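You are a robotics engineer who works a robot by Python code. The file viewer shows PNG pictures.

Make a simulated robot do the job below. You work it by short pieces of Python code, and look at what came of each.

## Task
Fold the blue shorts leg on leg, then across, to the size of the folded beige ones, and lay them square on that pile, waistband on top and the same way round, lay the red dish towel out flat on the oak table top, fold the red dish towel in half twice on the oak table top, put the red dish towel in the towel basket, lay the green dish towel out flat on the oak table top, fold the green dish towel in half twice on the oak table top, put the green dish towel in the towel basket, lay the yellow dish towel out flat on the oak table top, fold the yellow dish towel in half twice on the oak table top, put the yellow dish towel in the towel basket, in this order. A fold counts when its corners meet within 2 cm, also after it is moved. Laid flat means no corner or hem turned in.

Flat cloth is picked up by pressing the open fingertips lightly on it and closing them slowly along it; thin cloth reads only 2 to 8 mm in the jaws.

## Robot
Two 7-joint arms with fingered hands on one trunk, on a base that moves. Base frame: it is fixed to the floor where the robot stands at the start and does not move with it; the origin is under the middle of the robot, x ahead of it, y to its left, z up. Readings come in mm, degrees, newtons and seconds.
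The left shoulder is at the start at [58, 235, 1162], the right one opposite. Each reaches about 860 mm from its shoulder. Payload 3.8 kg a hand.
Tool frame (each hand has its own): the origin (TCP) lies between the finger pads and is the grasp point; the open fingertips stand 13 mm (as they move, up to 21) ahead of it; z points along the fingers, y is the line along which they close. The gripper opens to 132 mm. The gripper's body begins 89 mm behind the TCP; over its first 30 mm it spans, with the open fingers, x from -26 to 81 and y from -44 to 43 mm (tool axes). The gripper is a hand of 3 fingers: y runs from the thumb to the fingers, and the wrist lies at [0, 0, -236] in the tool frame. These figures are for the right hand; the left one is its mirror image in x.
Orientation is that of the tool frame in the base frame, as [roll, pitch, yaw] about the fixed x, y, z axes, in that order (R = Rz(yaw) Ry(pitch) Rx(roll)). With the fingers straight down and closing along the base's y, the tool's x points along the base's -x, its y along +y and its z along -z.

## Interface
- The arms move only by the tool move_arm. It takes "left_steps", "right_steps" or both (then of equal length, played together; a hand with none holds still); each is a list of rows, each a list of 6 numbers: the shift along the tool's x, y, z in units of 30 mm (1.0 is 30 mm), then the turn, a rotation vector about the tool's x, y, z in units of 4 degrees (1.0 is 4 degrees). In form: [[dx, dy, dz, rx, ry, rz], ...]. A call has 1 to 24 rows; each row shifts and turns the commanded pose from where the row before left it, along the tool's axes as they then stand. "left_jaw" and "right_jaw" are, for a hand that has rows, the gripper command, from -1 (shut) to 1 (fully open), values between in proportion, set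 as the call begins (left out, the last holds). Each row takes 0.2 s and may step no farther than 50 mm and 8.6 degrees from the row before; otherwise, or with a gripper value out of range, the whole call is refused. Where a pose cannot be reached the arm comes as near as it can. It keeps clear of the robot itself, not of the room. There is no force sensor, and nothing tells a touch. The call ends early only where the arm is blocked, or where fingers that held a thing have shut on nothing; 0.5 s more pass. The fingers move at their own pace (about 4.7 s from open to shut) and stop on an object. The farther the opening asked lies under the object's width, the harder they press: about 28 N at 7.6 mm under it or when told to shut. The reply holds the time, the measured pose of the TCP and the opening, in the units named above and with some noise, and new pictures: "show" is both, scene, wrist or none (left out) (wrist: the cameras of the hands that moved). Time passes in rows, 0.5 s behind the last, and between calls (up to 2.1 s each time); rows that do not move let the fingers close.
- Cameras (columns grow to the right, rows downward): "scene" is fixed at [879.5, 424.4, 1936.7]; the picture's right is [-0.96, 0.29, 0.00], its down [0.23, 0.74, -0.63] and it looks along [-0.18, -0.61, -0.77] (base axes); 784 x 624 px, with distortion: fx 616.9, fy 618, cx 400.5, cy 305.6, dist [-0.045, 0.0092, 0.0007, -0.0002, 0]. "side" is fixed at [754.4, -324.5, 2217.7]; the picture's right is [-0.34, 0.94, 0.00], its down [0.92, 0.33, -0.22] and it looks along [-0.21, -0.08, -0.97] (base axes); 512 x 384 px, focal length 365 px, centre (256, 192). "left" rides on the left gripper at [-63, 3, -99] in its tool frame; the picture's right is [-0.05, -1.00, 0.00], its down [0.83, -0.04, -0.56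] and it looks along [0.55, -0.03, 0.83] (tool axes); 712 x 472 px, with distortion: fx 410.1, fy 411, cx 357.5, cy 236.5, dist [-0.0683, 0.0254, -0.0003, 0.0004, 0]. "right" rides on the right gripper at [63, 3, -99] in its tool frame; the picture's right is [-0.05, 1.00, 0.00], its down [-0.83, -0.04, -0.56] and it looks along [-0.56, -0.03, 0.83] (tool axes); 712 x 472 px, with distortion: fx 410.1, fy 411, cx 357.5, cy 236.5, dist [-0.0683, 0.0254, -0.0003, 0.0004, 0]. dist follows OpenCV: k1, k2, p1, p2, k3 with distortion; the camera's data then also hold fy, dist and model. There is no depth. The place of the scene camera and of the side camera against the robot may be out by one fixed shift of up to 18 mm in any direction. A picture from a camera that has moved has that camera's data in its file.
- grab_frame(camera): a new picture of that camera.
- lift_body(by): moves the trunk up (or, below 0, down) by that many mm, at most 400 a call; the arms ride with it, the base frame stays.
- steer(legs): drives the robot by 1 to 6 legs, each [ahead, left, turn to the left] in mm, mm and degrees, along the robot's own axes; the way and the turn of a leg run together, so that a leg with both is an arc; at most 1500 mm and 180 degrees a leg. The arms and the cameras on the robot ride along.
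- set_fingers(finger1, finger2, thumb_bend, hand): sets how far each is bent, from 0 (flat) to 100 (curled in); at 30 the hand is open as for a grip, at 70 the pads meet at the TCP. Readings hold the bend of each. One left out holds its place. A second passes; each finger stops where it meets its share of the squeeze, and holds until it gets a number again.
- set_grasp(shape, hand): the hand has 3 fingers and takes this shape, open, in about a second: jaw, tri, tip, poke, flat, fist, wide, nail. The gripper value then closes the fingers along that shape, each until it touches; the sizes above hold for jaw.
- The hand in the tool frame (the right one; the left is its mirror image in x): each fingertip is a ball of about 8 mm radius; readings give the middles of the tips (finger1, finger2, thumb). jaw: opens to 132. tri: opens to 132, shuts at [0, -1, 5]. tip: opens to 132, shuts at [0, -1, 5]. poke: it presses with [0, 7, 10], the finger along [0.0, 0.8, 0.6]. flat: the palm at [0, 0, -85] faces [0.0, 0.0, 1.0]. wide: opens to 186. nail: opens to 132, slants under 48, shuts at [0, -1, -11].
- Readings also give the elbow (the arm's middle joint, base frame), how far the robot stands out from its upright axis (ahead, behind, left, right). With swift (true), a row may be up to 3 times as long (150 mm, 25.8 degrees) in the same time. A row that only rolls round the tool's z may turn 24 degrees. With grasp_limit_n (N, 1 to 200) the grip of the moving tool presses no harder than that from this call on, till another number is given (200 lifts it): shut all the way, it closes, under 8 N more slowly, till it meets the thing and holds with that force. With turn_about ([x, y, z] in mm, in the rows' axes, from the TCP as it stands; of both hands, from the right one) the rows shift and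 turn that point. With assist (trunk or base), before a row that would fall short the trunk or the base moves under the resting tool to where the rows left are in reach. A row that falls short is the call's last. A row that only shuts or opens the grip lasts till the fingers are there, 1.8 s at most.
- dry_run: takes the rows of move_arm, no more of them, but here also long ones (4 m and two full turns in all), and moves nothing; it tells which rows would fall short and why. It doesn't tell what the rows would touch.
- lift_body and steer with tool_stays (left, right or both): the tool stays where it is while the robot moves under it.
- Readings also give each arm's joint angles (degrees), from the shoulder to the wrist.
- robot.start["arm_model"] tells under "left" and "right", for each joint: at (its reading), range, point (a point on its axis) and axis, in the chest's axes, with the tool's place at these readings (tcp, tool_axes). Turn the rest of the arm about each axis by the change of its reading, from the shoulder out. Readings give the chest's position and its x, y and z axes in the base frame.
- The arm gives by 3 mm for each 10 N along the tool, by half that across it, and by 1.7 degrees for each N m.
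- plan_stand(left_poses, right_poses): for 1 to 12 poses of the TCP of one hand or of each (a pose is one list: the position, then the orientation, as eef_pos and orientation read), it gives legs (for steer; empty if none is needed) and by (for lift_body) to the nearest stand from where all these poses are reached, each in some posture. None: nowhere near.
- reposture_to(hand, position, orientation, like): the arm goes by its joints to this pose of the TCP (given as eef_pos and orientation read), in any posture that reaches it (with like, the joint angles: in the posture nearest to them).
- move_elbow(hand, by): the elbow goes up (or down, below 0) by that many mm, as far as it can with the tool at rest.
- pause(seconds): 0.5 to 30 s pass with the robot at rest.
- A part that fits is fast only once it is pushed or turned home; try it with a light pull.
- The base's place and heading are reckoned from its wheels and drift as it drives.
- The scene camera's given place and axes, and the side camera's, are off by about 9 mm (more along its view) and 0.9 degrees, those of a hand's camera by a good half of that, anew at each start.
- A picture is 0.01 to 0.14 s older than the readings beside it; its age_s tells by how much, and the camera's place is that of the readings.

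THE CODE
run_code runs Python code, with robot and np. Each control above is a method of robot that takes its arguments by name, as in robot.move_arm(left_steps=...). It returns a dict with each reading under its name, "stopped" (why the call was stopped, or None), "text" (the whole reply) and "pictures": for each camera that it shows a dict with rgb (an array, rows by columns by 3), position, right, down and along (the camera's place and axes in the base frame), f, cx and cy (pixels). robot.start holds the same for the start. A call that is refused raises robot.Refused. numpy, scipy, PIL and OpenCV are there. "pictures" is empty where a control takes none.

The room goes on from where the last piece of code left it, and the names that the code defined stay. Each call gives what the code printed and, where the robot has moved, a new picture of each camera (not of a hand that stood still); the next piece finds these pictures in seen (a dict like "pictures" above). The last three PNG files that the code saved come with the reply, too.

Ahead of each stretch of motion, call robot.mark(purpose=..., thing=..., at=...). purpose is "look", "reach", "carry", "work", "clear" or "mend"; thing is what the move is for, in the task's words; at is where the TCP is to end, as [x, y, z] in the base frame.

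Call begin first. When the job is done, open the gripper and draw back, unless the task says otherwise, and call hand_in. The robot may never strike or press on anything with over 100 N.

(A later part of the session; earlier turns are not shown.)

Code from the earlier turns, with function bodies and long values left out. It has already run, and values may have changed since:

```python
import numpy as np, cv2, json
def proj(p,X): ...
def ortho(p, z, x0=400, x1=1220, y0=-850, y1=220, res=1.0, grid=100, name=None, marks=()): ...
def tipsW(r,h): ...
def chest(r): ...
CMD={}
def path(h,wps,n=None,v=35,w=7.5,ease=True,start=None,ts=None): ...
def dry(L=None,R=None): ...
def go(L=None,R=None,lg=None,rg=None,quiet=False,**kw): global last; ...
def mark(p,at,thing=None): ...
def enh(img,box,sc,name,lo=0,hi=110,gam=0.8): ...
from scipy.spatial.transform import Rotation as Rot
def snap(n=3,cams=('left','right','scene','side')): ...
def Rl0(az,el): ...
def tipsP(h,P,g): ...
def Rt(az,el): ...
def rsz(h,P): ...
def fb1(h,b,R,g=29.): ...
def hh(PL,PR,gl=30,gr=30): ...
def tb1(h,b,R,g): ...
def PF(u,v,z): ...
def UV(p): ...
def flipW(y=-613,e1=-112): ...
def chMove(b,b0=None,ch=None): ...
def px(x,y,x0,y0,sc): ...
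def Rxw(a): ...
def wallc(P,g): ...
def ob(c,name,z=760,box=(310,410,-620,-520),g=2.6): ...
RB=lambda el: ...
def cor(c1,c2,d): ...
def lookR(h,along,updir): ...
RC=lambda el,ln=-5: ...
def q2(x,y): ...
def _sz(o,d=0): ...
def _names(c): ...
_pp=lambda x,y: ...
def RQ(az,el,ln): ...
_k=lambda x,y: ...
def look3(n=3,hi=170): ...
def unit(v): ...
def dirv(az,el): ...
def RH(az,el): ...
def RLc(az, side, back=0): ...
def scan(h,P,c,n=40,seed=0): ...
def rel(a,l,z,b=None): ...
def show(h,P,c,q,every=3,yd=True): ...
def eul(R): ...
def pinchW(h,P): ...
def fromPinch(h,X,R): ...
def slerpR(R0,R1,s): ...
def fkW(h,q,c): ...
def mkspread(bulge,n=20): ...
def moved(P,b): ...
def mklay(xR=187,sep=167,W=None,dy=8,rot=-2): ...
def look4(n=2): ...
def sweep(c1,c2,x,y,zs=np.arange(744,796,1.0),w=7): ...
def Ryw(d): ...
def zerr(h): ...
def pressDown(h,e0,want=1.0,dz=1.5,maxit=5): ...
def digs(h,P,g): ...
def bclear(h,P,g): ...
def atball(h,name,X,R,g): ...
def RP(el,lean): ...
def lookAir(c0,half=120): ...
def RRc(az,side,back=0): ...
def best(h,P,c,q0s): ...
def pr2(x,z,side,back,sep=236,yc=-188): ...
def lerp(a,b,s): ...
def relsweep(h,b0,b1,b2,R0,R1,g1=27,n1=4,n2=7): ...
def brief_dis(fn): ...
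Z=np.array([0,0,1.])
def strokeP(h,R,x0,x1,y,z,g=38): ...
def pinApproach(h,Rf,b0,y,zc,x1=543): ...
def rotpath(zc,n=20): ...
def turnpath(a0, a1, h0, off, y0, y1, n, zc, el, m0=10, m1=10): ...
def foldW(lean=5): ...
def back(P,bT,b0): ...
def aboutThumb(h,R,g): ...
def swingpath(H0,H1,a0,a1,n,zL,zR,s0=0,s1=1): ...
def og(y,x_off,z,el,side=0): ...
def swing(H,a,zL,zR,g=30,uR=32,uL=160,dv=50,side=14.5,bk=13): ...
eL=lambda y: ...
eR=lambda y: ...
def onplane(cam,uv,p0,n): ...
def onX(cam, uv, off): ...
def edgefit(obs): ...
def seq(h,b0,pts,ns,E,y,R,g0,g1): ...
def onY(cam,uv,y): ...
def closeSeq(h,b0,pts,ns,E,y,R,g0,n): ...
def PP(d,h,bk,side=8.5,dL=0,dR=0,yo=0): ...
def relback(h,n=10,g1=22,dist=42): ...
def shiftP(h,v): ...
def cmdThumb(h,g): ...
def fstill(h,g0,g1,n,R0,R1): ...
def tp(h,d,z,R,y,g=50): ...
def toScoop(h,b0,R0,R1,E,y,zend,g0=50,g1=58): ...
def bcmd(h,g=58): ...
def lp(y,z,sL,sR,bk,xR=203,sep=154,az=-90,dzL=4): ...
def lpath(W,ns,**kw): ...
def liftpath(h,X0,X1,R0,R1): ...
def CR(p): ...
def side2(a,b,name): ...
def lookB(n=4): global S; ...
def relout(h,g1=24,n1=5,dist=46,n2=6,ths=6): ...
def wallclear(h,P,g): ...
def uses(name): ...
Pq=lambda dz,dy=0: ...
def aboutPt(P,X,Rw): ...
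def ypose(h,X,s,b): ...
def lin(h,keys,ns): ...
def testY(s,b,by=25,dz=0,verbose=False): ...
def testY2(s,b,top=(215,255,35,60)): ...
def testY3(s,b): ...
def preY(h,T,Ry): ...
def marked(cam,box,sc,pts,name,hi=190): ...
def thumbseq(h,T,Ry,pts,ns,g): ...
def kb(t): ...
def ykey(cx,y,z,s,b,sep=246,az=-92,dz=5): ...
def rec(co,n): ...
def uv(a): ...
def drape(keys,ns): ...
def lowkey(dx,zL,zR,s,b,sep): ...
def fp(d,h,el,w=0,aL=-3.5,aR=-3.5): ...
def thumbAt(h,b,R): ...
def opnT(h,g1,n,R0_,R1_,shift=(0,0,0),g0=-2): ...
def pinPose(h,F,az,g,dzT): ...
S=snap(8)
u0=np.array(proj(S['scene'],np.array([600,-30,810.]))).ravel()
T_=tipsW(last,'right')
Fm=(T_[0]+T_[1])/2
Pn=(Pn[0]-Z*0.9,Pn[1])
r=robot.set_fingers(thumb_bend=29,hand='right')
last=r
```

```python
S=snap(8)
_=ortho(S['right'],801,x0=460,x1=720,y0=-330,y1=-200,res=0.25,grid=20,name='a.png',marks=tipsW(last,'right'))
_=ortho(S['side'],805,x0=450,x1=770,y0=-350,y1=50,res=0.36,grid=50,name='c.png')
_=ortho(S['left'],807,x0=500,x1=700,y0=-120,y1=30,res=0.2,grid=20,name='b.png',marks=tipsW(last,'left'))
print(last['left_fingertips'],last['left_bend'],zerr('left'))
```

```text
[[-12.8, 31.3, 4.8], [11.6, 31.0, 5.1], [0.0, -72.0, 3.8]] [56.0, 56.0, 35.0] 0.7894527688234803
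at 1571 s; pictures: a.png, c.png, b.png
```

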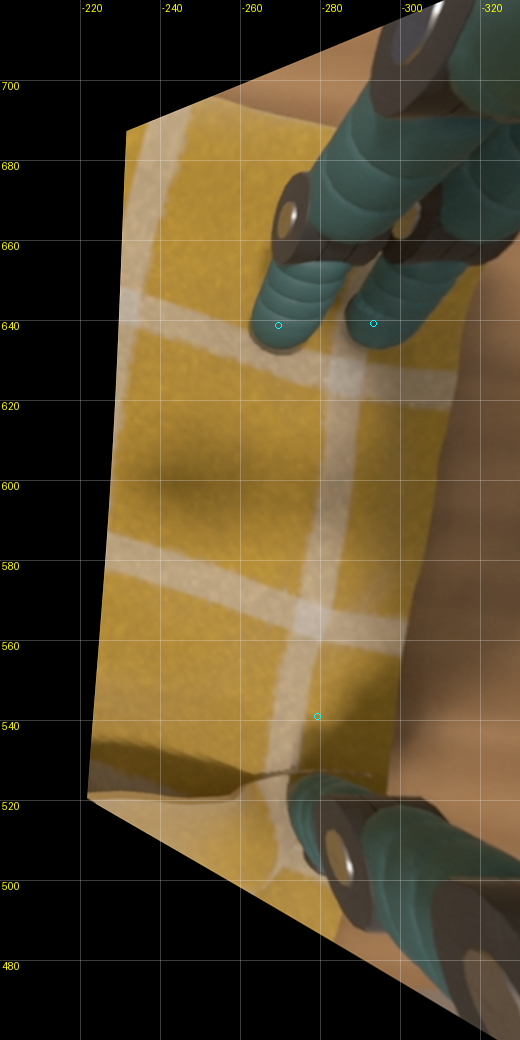

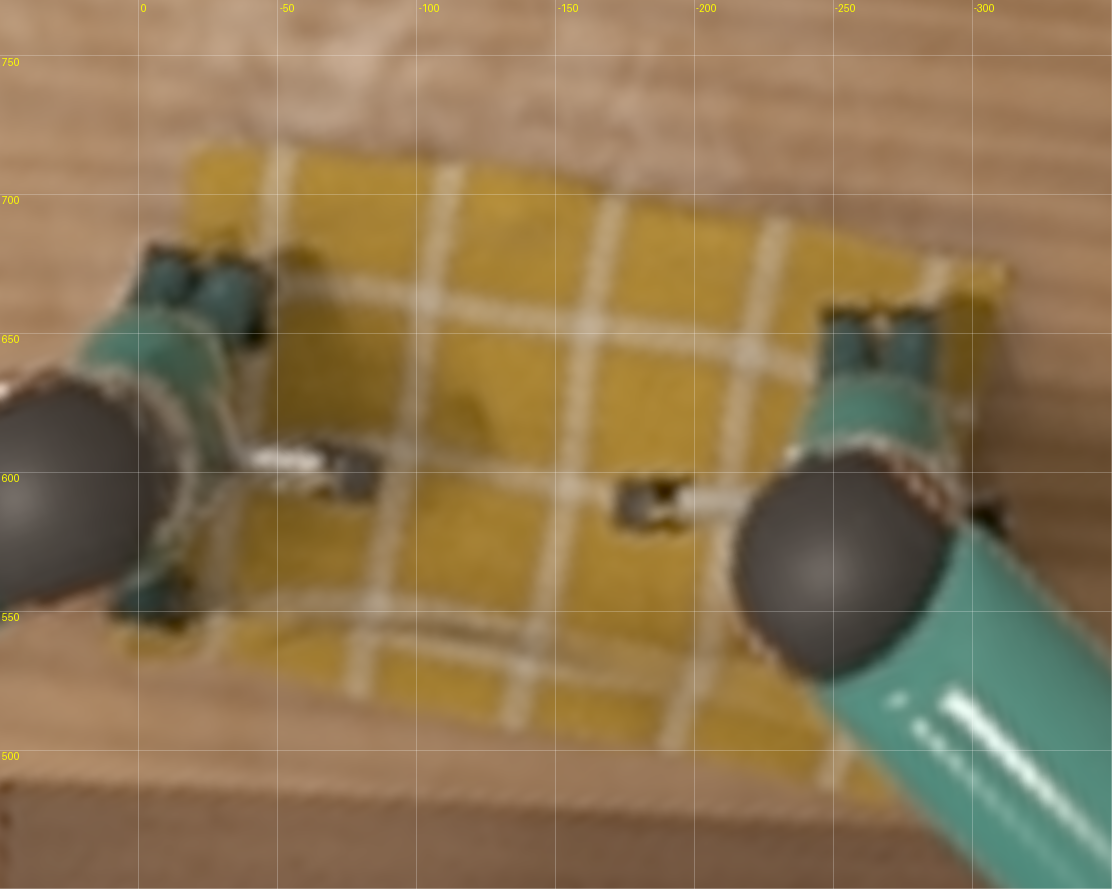

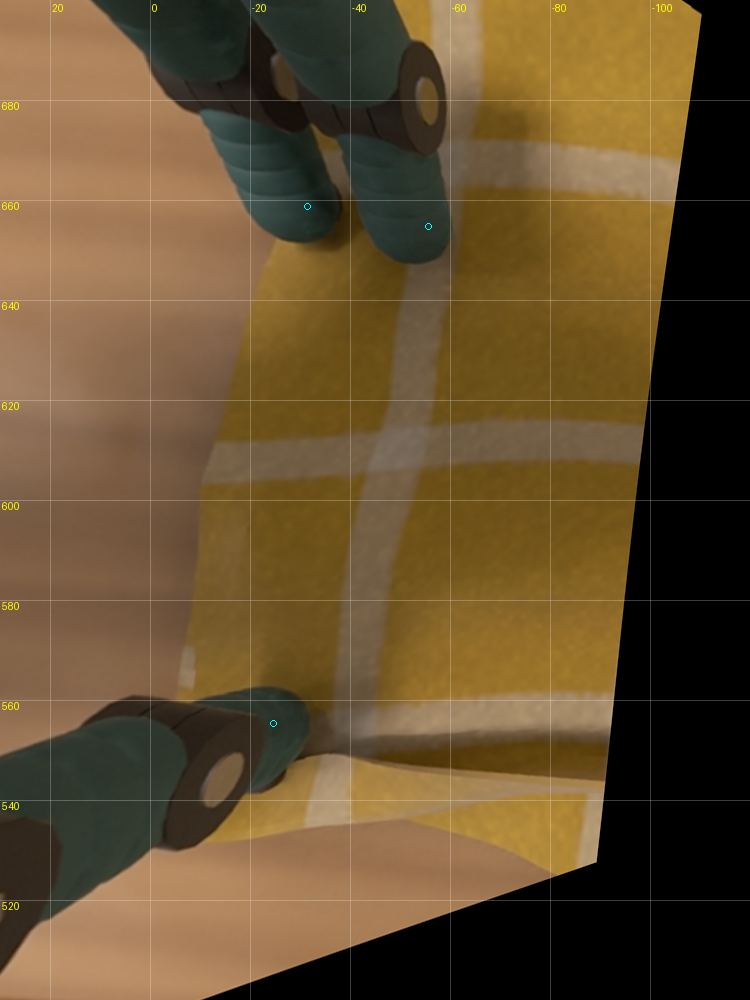

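```python
p0_,R0_=CMD['right']
PR=path('right',[(p0_+[1,0,8],R0_),(p0_+[10,0,18],R0_),(p0_+[28,0,20],R0_)],n=5)
go(None,PR,quiet=True)
print(last['right_fingertips'],last['right_bend']); print(tipsW(last,'right').round(1))
```

```text
err right [-0.3 -0.2  0.4] [ 0.   0.1 -0. ] gap 103.0 tipz [825.6 826.4 829.3]
[[11.7, 38.0, 5.7], [-12.0, 38.8, 4.9], [0.5, -79.3, 3.2]] [51.0, 51.0, 31.0]
[[ 666.5 -270.4  825.6]
 [ 666.9 -294.1  826.4]
 [ 549.1 -279.5  829.3]]
at 1572 s; pictures: scene, right, side
```

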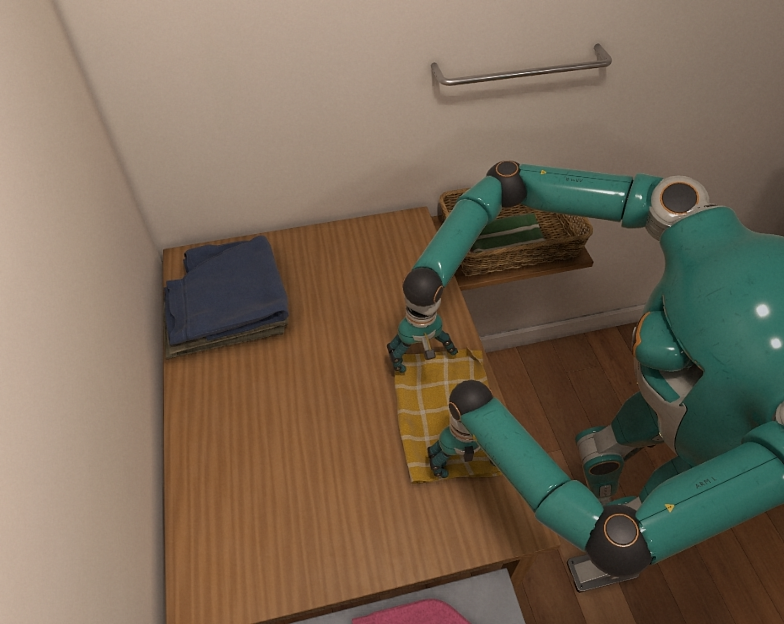

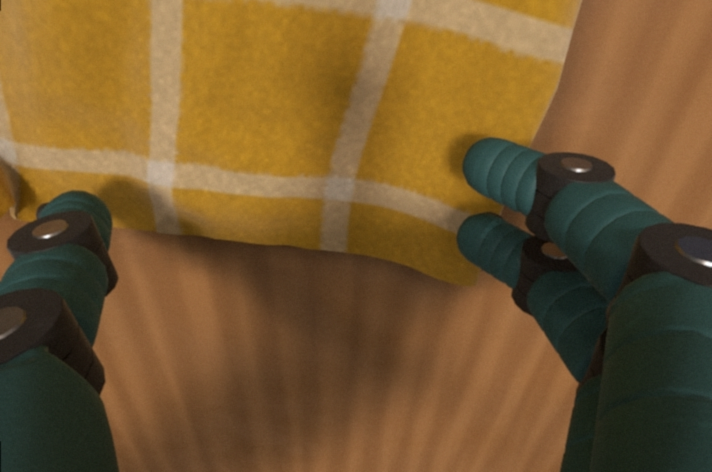

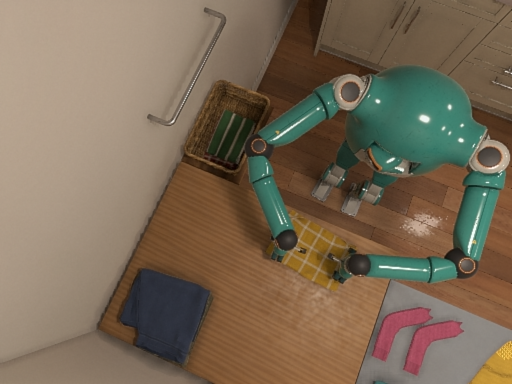

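```python
S=snap(8)
_=ortho(S['side'],805,x0=450,x1=770,y0=-350,y1=50,res=0.36,grid=50,name='c.png')
_=ortho(S['left'],807,x0=500,x1=700,y0=-120,y1=30,res=0.2,grid=20,name='b.png',marks=tipsW(last,'left'))
enh(S['scene']['rgb'],(425,330,520,420),11,'a.png',hi=190)
```

```text
at 1573 s; pictures: c.png, b.png, a.png
```

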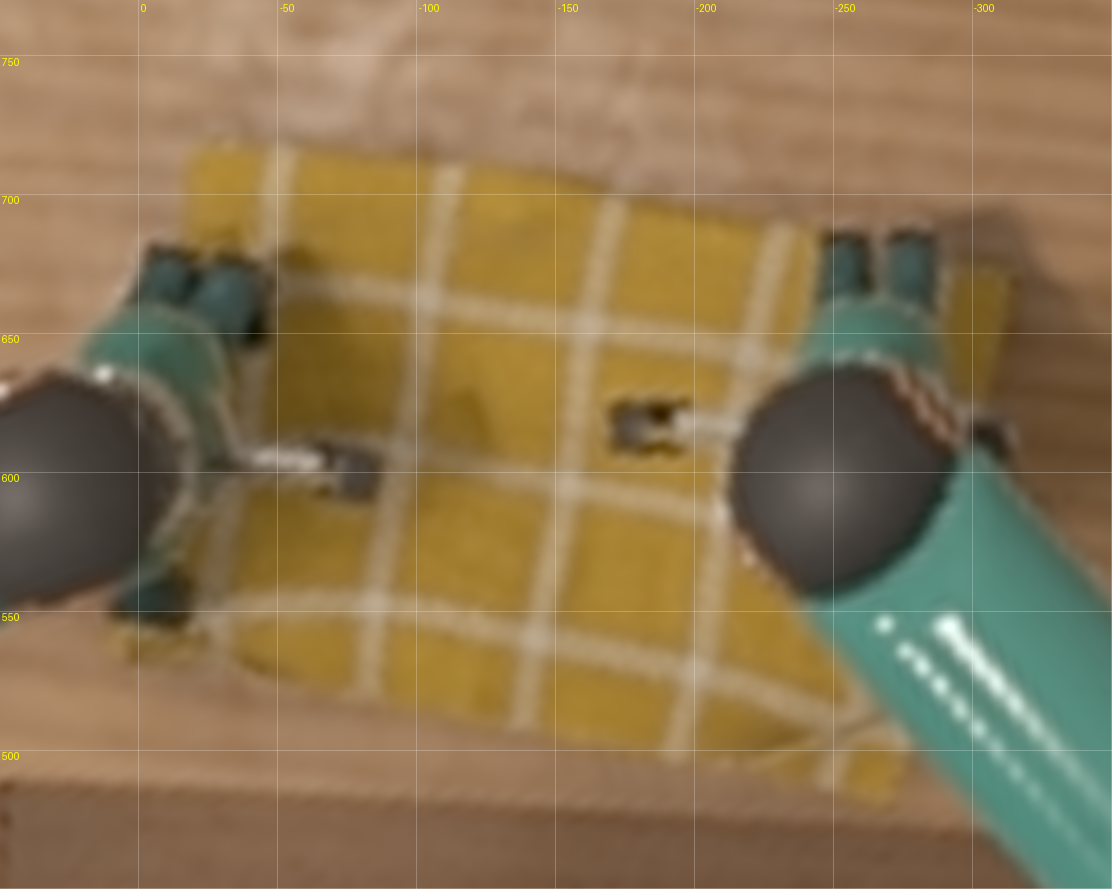

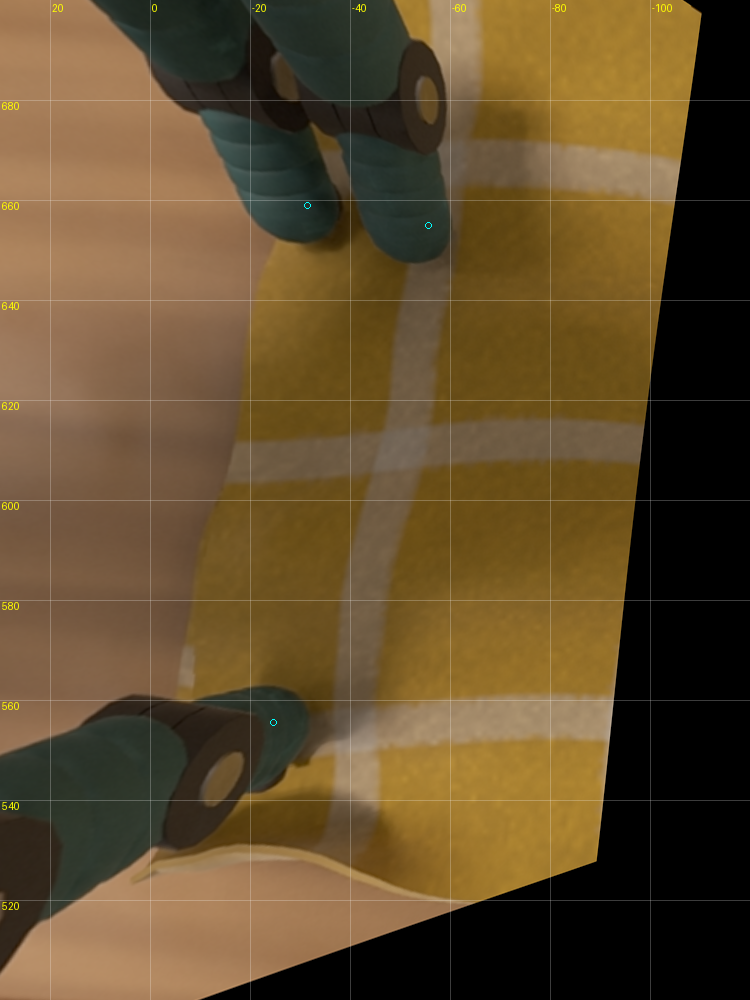

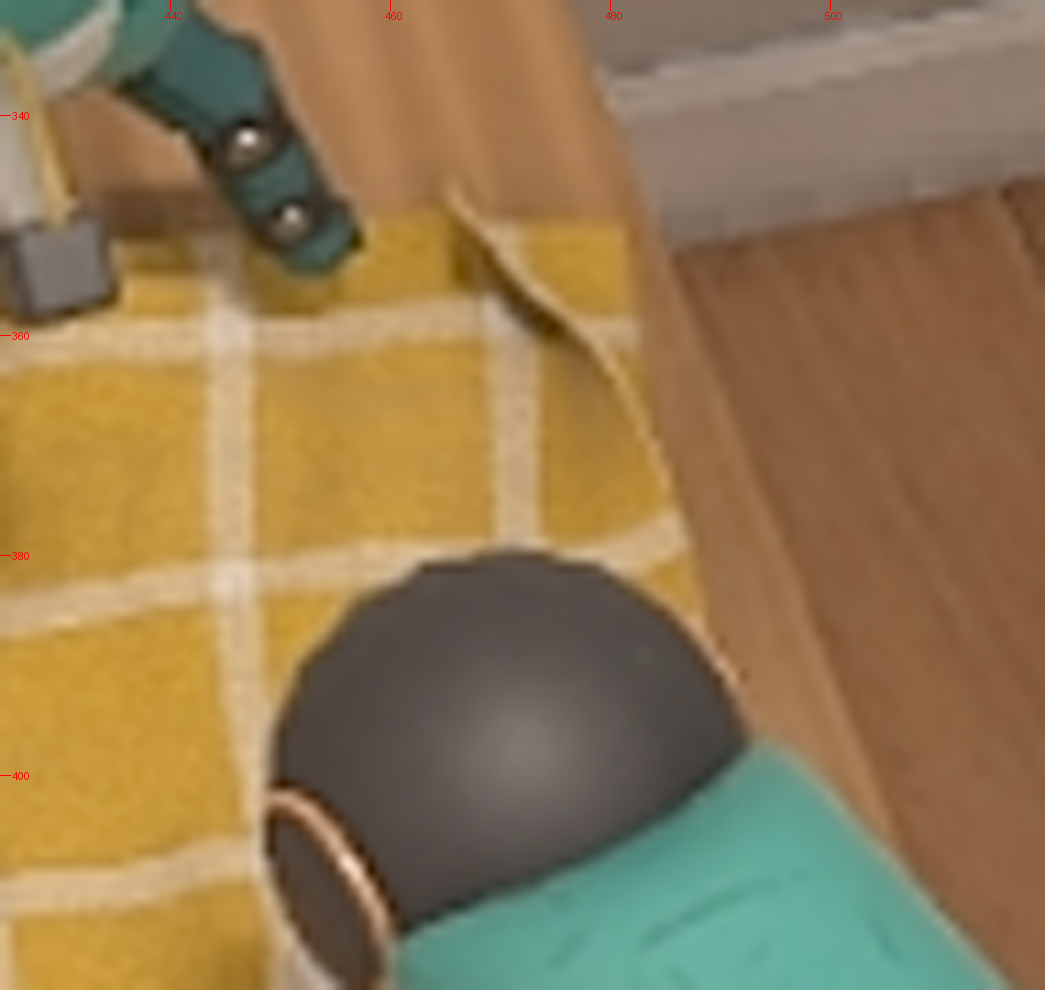

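```python
RRp=Rt(-8,-86)
PR=path('right',[thumbAt('right',b,RRp) for b in ([524,-273,823],[506,-271,822],[496,-269.5,815.5],[492,-269,807.5])],n=10)
p0_,R0_=CMD['left']
PL=path('left',[(p0_+[0,0,12],R0_),(p0_+[-8,0,36],Rl0(-9,-87)),(np.array([575,-26,862.]),Rl0(-8,-84))],n=10)
print(rsz('right',PR),rsz('left',PL))
if dry(PL,PR):
    go(PL[:2],PR[:2],quiet=True)
    go(PL[2:],PR[2:],lg=40,quiet=True)
    print(tipsW(last,'left').round(1),tipsW(last,'right').round(1))
```

```text
([2, 5, 6, 7, 7, 8, 9, 9, 8, 5], [0.9, 1.9, 1.9, 1.9, 1.8, 0.0, 0.0, 0.0, 0.0, 0.0]) ([5, 9, 11, 10, 6, 7, 9, 10, 12, 6], [0.0, 0.2, 1.1, 1.1, 0.9, 0.6, 0.6, 0.6, 0.6, 0.3])
every row is in reach
  err left [-0.5  0.3 -0.2] [ 0.2  0.2 -0.3] gap 88.1 tipz [825.5 825.2 826.5]
  err right [0.1 0.4 0.2] [0.1 0.  0.2] gap 103.0 tipz [826.8 827.6 827.2]
  err left [0.  0.4 0.3] [-0.2 -0.1 -0.2] gap 40.2 tipz [859.9 859.8 856.3]
  err right [-0.1 -0.2  0.6] [0.2 0.1 0. ] gap 103.4 tipz [813.7 814.5 808.2]
[[600.9 -41.5 859.9]
 [605.  -17.8 859.8]
 [547.1 -21.6 856.3]] [[ 609.5 -274.4  813.7]
 [ 606.9 -298.   814.5]
 [ 491.8 -269.2  808.2]]
at 1576 s; pictures: scene, right, left, side
```

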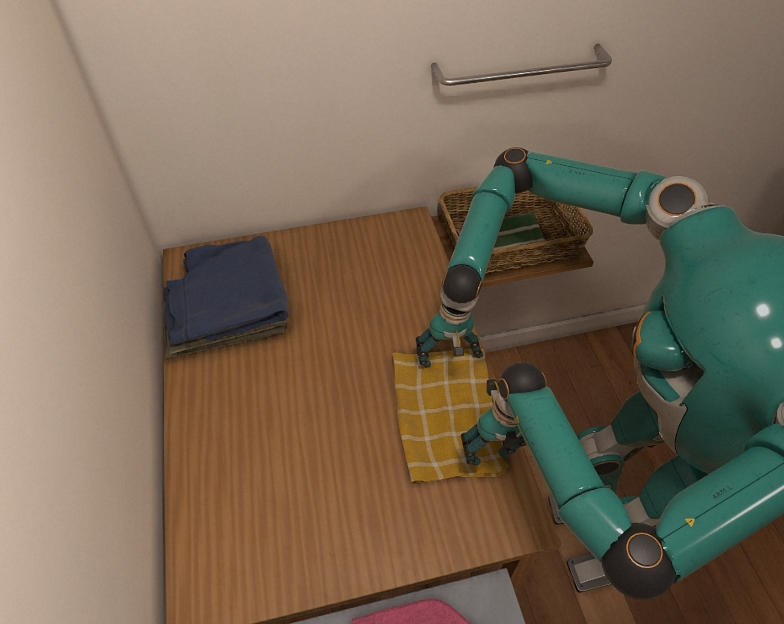

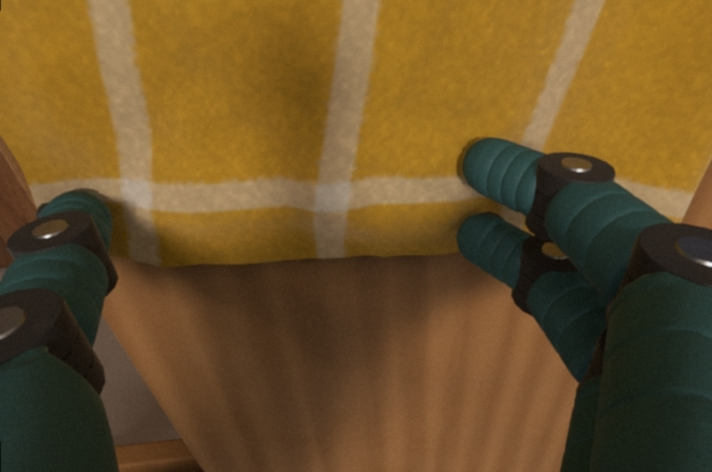

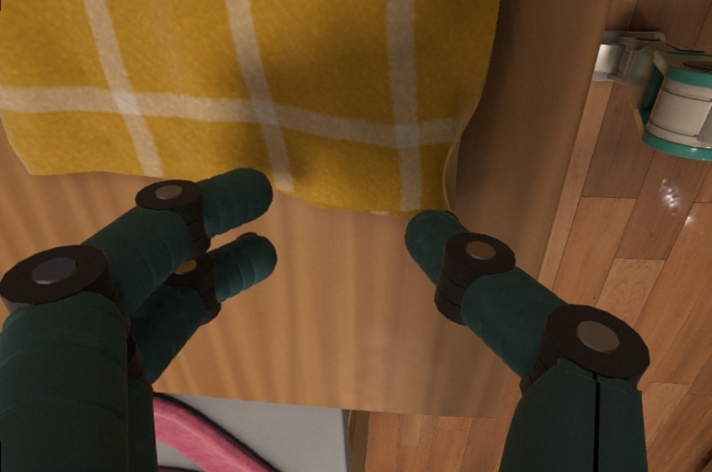

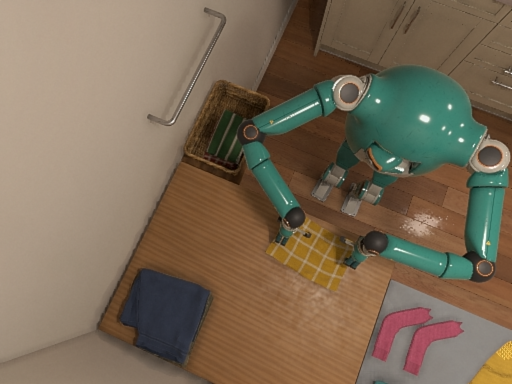

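```python
S=snap(8)
_=ortho(S['side'],805,x0=450,x1=770,y0=-350,y1=50,res=0.36,grid=50,name='c.png')
_=ortho(S['left'],807,x0=490,x1=700,y0=-120,y1=30,res=0.2,grid=20,name='b.png',marks=tipsW(last,'left'))
enh(S['scene']['rgb'],(400,330,530,500),6.5,'a.png',hi=190)
```

```text
at 1576 s; pictures: c.png, b.png, a.png
```

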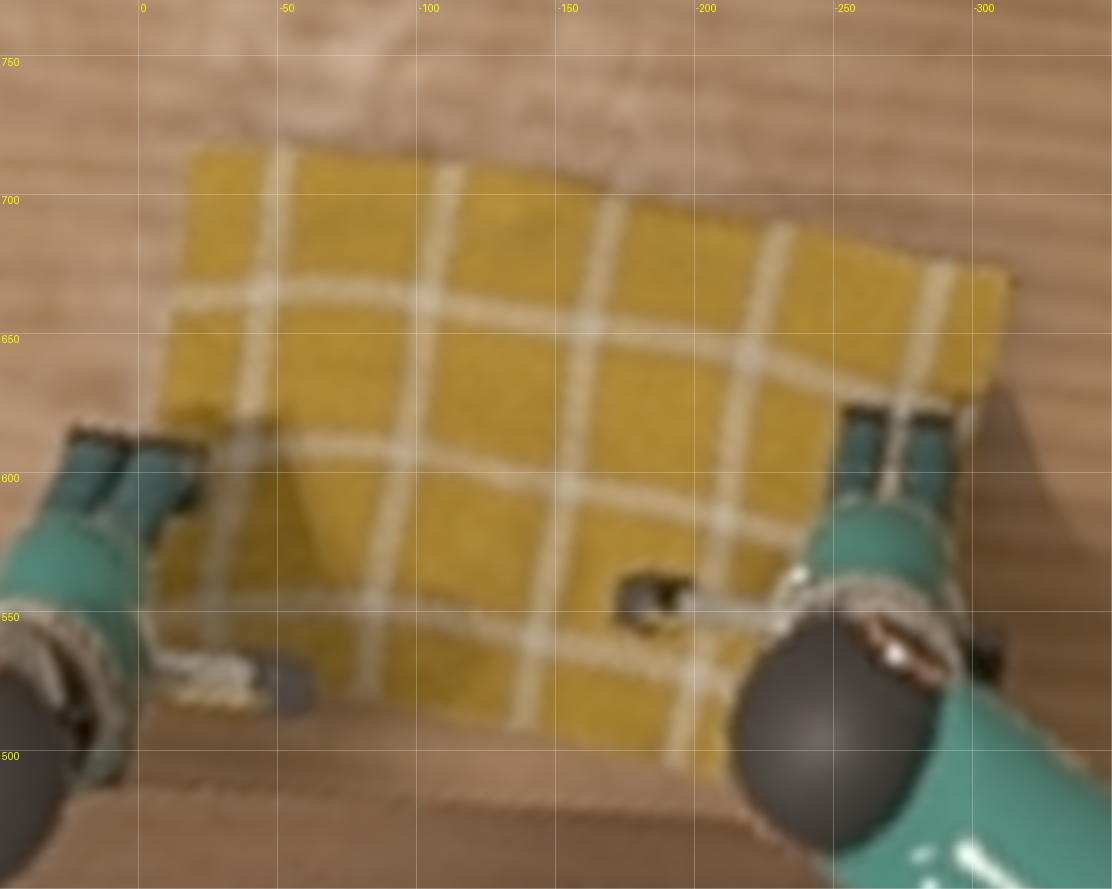

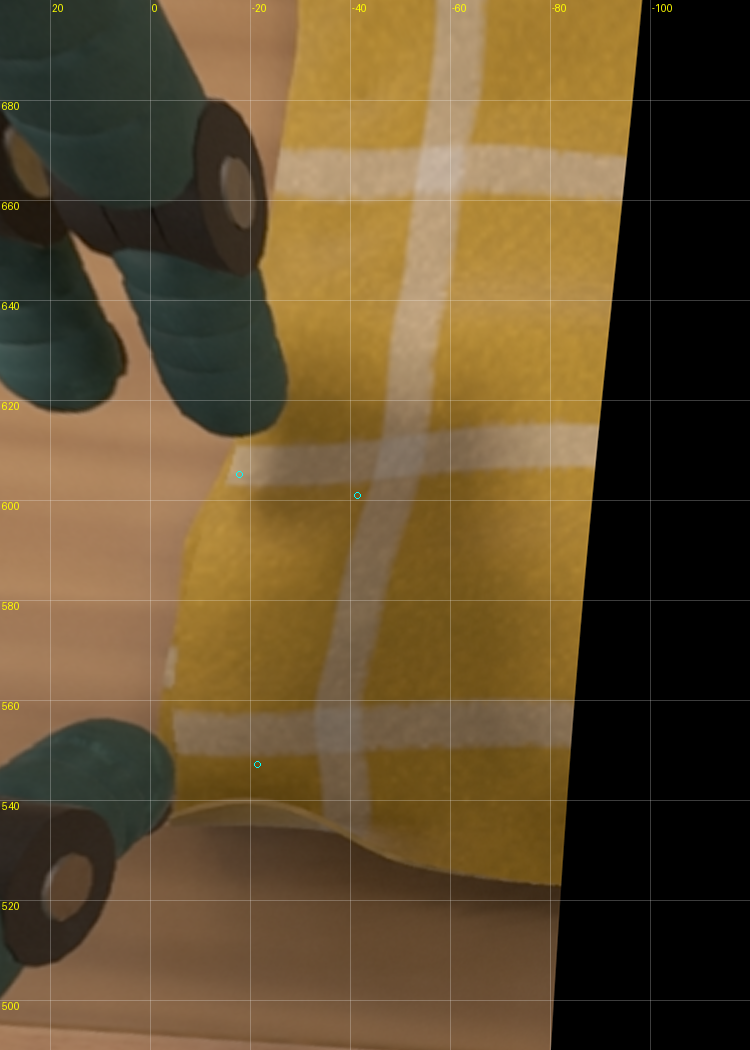

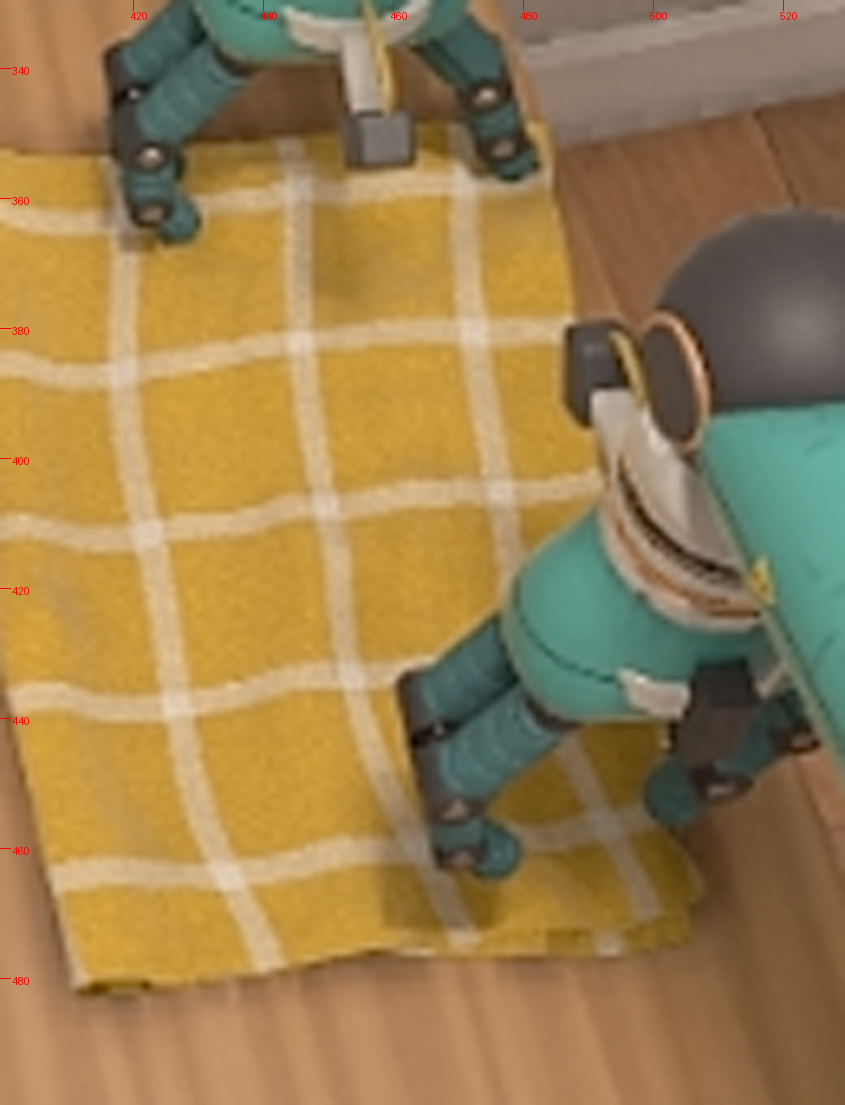

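```python
RLp=Rl0(-8,-78)
PL=path('left',[thumbAt('left',b,RLp) for b in ([526,-16,840],[519,-14,820],[525,-15,814.3],[548,-17,814.3])],n=12)
print(rsz('left',PL),[ (p[0]+p[1]@np.array(last['left_fingertips'][2])).round(1).tolist() for p in PL])
if dry(PL,None):
    mark('mend',PL[-1][0])
    go(PL,None,quiet=True)
    print(tipsW(last,'left').round(1))
```

```text
([4, 8, 7, 6, 7, 8, 7, 7, 7, 7, 8, 4], [0.8, 1.6, 1.6, 1.6, 0.5, 0.0, 0.0, 0.0, 0.0, 0.0, 0.0, 0.0]) [[543.4, -21.0, 854.7], [536.8, -19.1, 851.2], [531.3, -17.6, 846.8], [527.1, -16.3, 841.7], [523.7, -15.3, 836.0], [520.7, -14.5, 828.6], [519.1, -14.0, 821.3], [522.6, -14.6, 815.2], [529.0, -15.5, 814.3], [535.9, -16.2, 814.3], [543.7, -16.8, 814.3], [548.0, -17.0, 814.3]]
every row is in reach
  err left [-1.  -0.2 -0.2] [-0.1  0.2 -0.1] gap 40.2 tipz [823.4 823.4 814.2]
[[600.3 -36.8 823.4]
 [604.3 -13.2 823.4]
 [547.  -17.1 814.2]]
at 1579 s; pictures: scene, left, side
```

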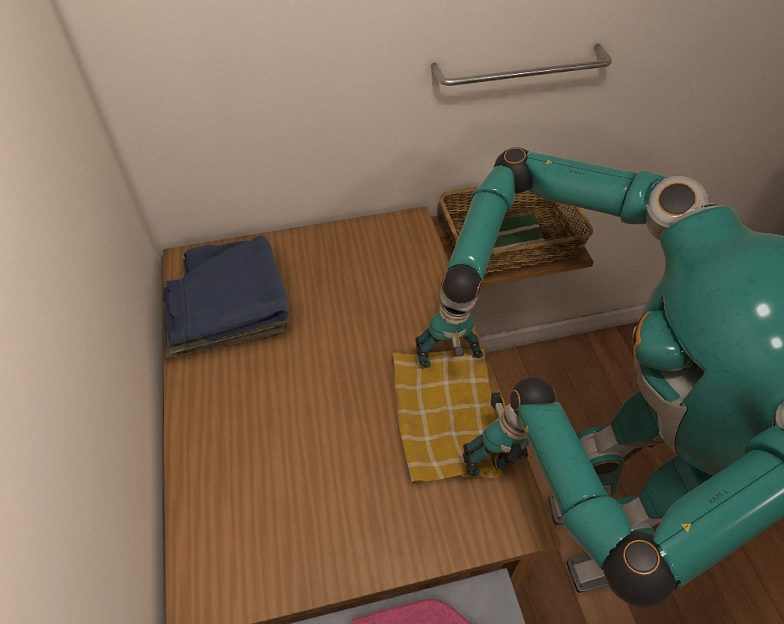

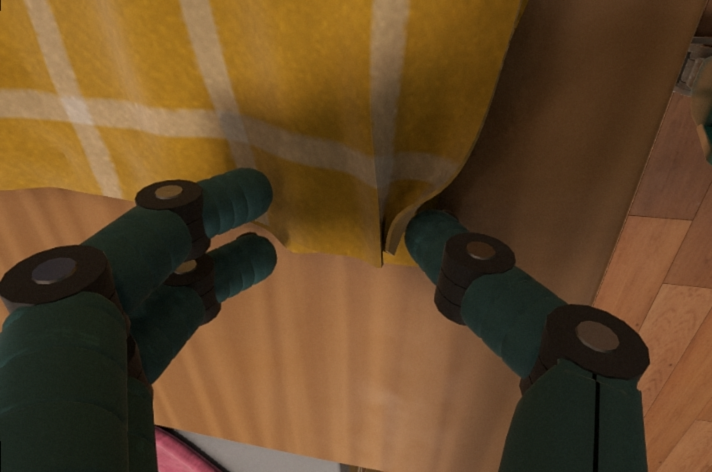

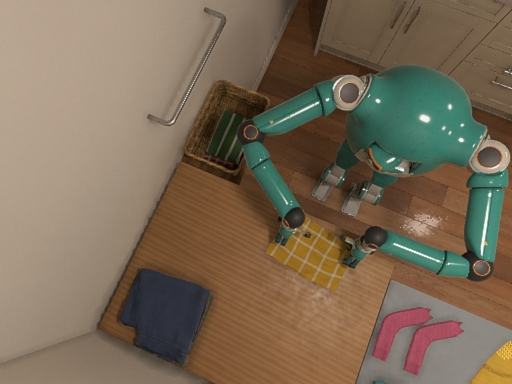

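```python
S=snap(8)
enh(S['left']['rgb'],(220,40,560,330),3.3,'c.png',hi=130)
_=ortho(S['left'],807,x0=490,x1=700,y0=-120,y1=30,res=0.2,grid=20,name='b.png',marks=tipsW(last,'left'))
enh(S['scene']['rgb'],(440,420,540,495),11,'a.png',hi=170)
```

```text
at 1579 s; pictures: c.png, b.png, a.png
```

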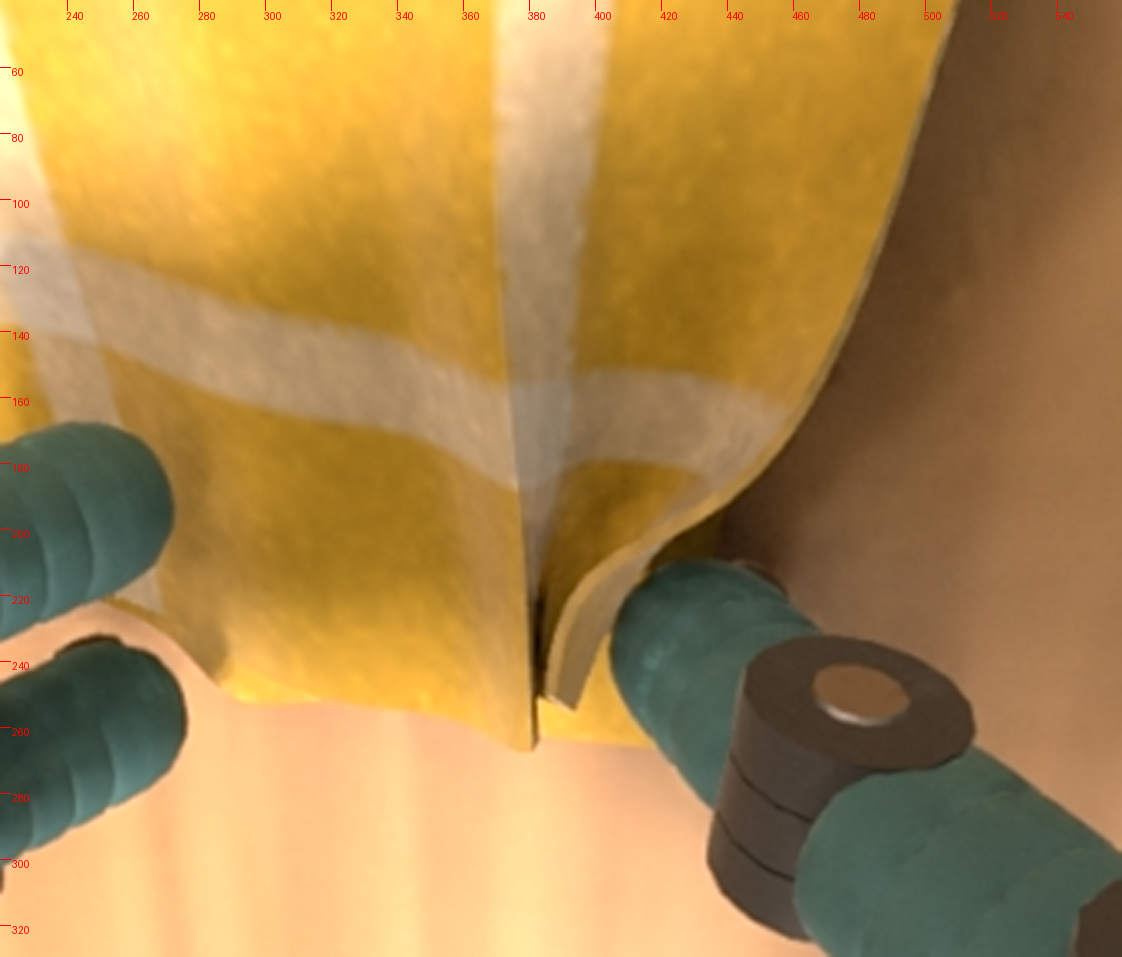

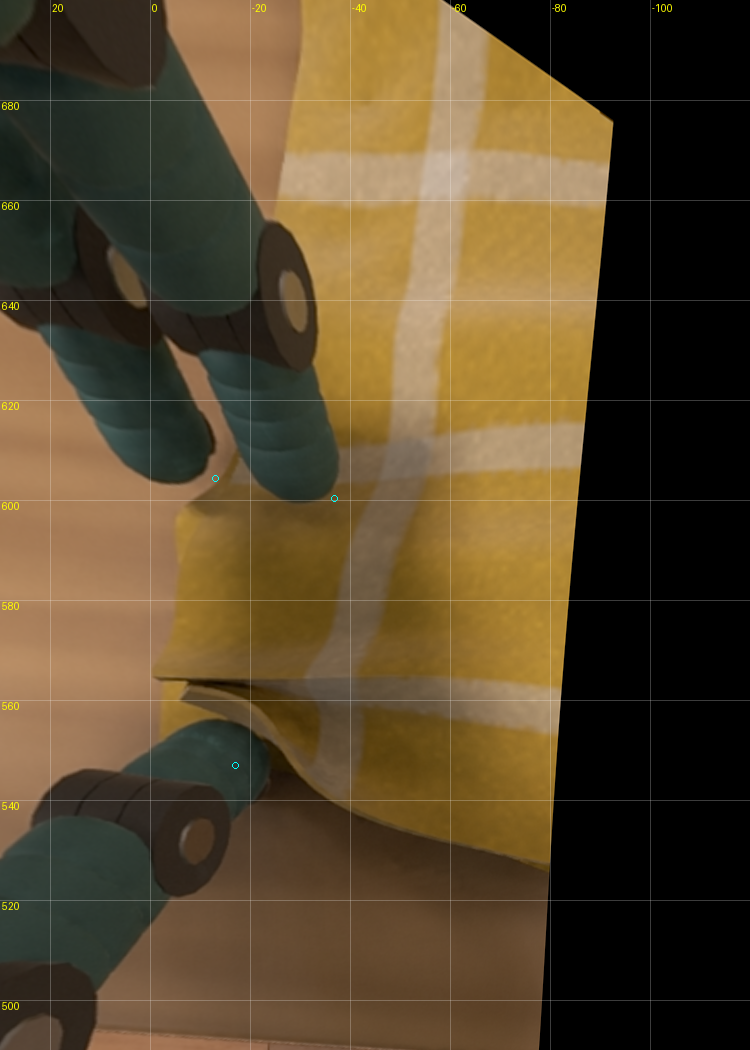

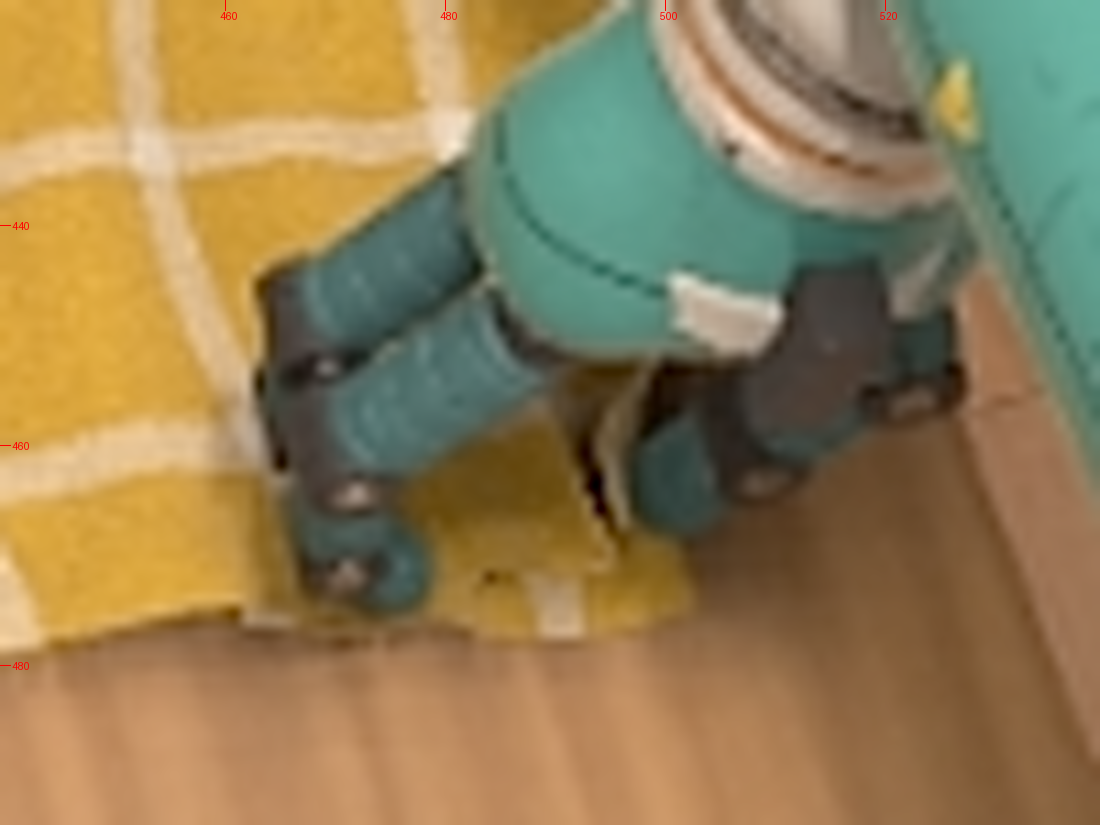

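```python
qL=np.array(last['left_joint angles'],float); qR=np.array(last['right_joint angles'],float); c_=chest(last)
PL=[thumbAt('left',b,RLp) for b in ([551.5,-16.5,814.0],[553.5,-16.5,812],[553.5,-16.5,809.3])]
e0={'left':zerr('left')}
go(PL,None,quiet=True)
print(tipsW(last,'left').round(1))
# right hand: fingers at the crease end of the left side
for side_,bk_,az_ in ((20,-8,-8),(28,-8,-8),(25,-10,-30),(25,-10,20)):
    Rr_=RRc(az_,side_,bk_); Pd=fb1('right',[684,-62,809],Rr_,12)
    print(side_,bk_,az_,tipsP('right',Pd,12).round().tolist(),hh([CMD['left']],[Pd],40,12))
    o_=show('right',path('right',[(CMD['right'][0]+Z*50,CMD['right'][1]),(Pd[0]+Z*40,Rr_),Pd],n=12),c_,qR,every=20,yd=False)
```

```text
err left [-1.2 -0.1  3.1] [-0.1  0.2 -0.2] gap 40.2 tipz [821.7 821.7 812.5]
[[605.5 -36.3 821.7]
 [609.6 -12.6 821.7]
 [552.3 -16.5 812.5]]
20 -8 -8 [[686.0, -51.0, 813.0], [681.0, -73.0, 805.0], [656.0, -58.0, 813.0]] [4]
r 11 0.1 [ 88.  25. -66.  57.  94. -76.  46.] el [ 446. -316. 1069.] tcp [670. -62. 815.] 333 (360, 413, 601)
28 -8 -8 [[686.0, -51.0, 814.0], [681.0, -72.0, 803.0], [656.0, -58.0, 813.0]] [6]
r 11 0.1 [ 84.  28. -63.  60.  97. -71.  43.] el [ 435. -340. 1055.] tcp [670. -62. 815.] 307 (342, 388, 570)
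25 -10 -30 [[690.0, -53.0, 814.0], [677.0, -71.0, 804.0], [659.0, -48.0, 814.0]] [-10]
r 11 0.1 [ 83.  32. -65.  71.  88. -65.  75.] el [ 429. -358. 1054.] tcp [671. -57. 816.] 288 (325, 369, 583)
25 -10 20 [[681.0, -52.0, 814.0], [686.0, -73.0, 804.0], [657.0, -72.0, 814.0]] [27]
r 11 1.0 [ 97.   6. -66.  11. 103. -91.  -4.] el [ 452. -201. 1089.] tcp [672. -68. 816.] 447 (388, 528, 600)
at 1580 s; pictures: scene, left, side
```

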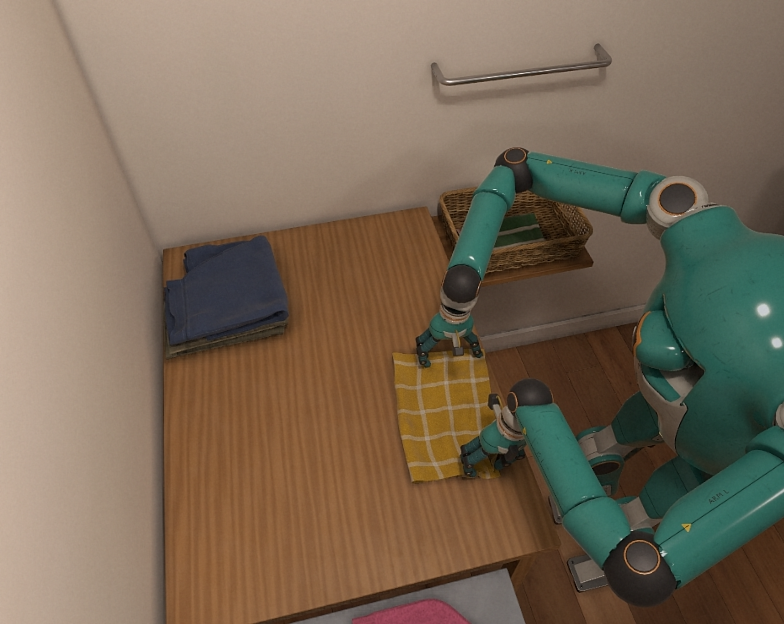

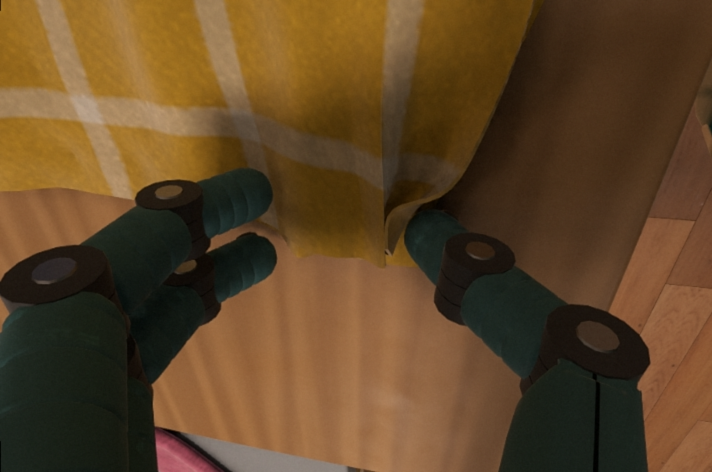

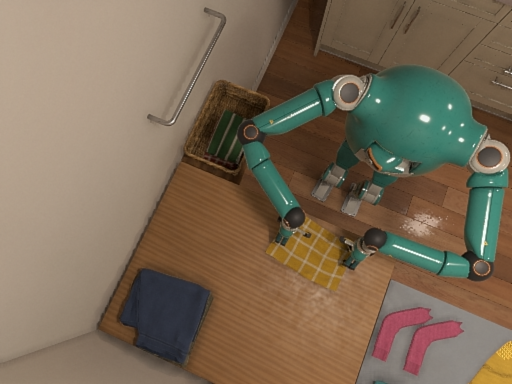

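```python
S=snap(10)
enh(S['left']['rgb'],(340,140,500,300),6.5,'c.png',hi=90)
_=ortho(S['left'],805,x0=490,x1=700,y0=-120,y1=30,res=0.2,grid=20,name='b.png',marks=tipsW(last,'left'))
enh(S['scene']['rgb'],(440,420,540,495),11,'a.png',hi=170)
```

```text
at 1580 s; pictures: c.png, b.png, a.png
```

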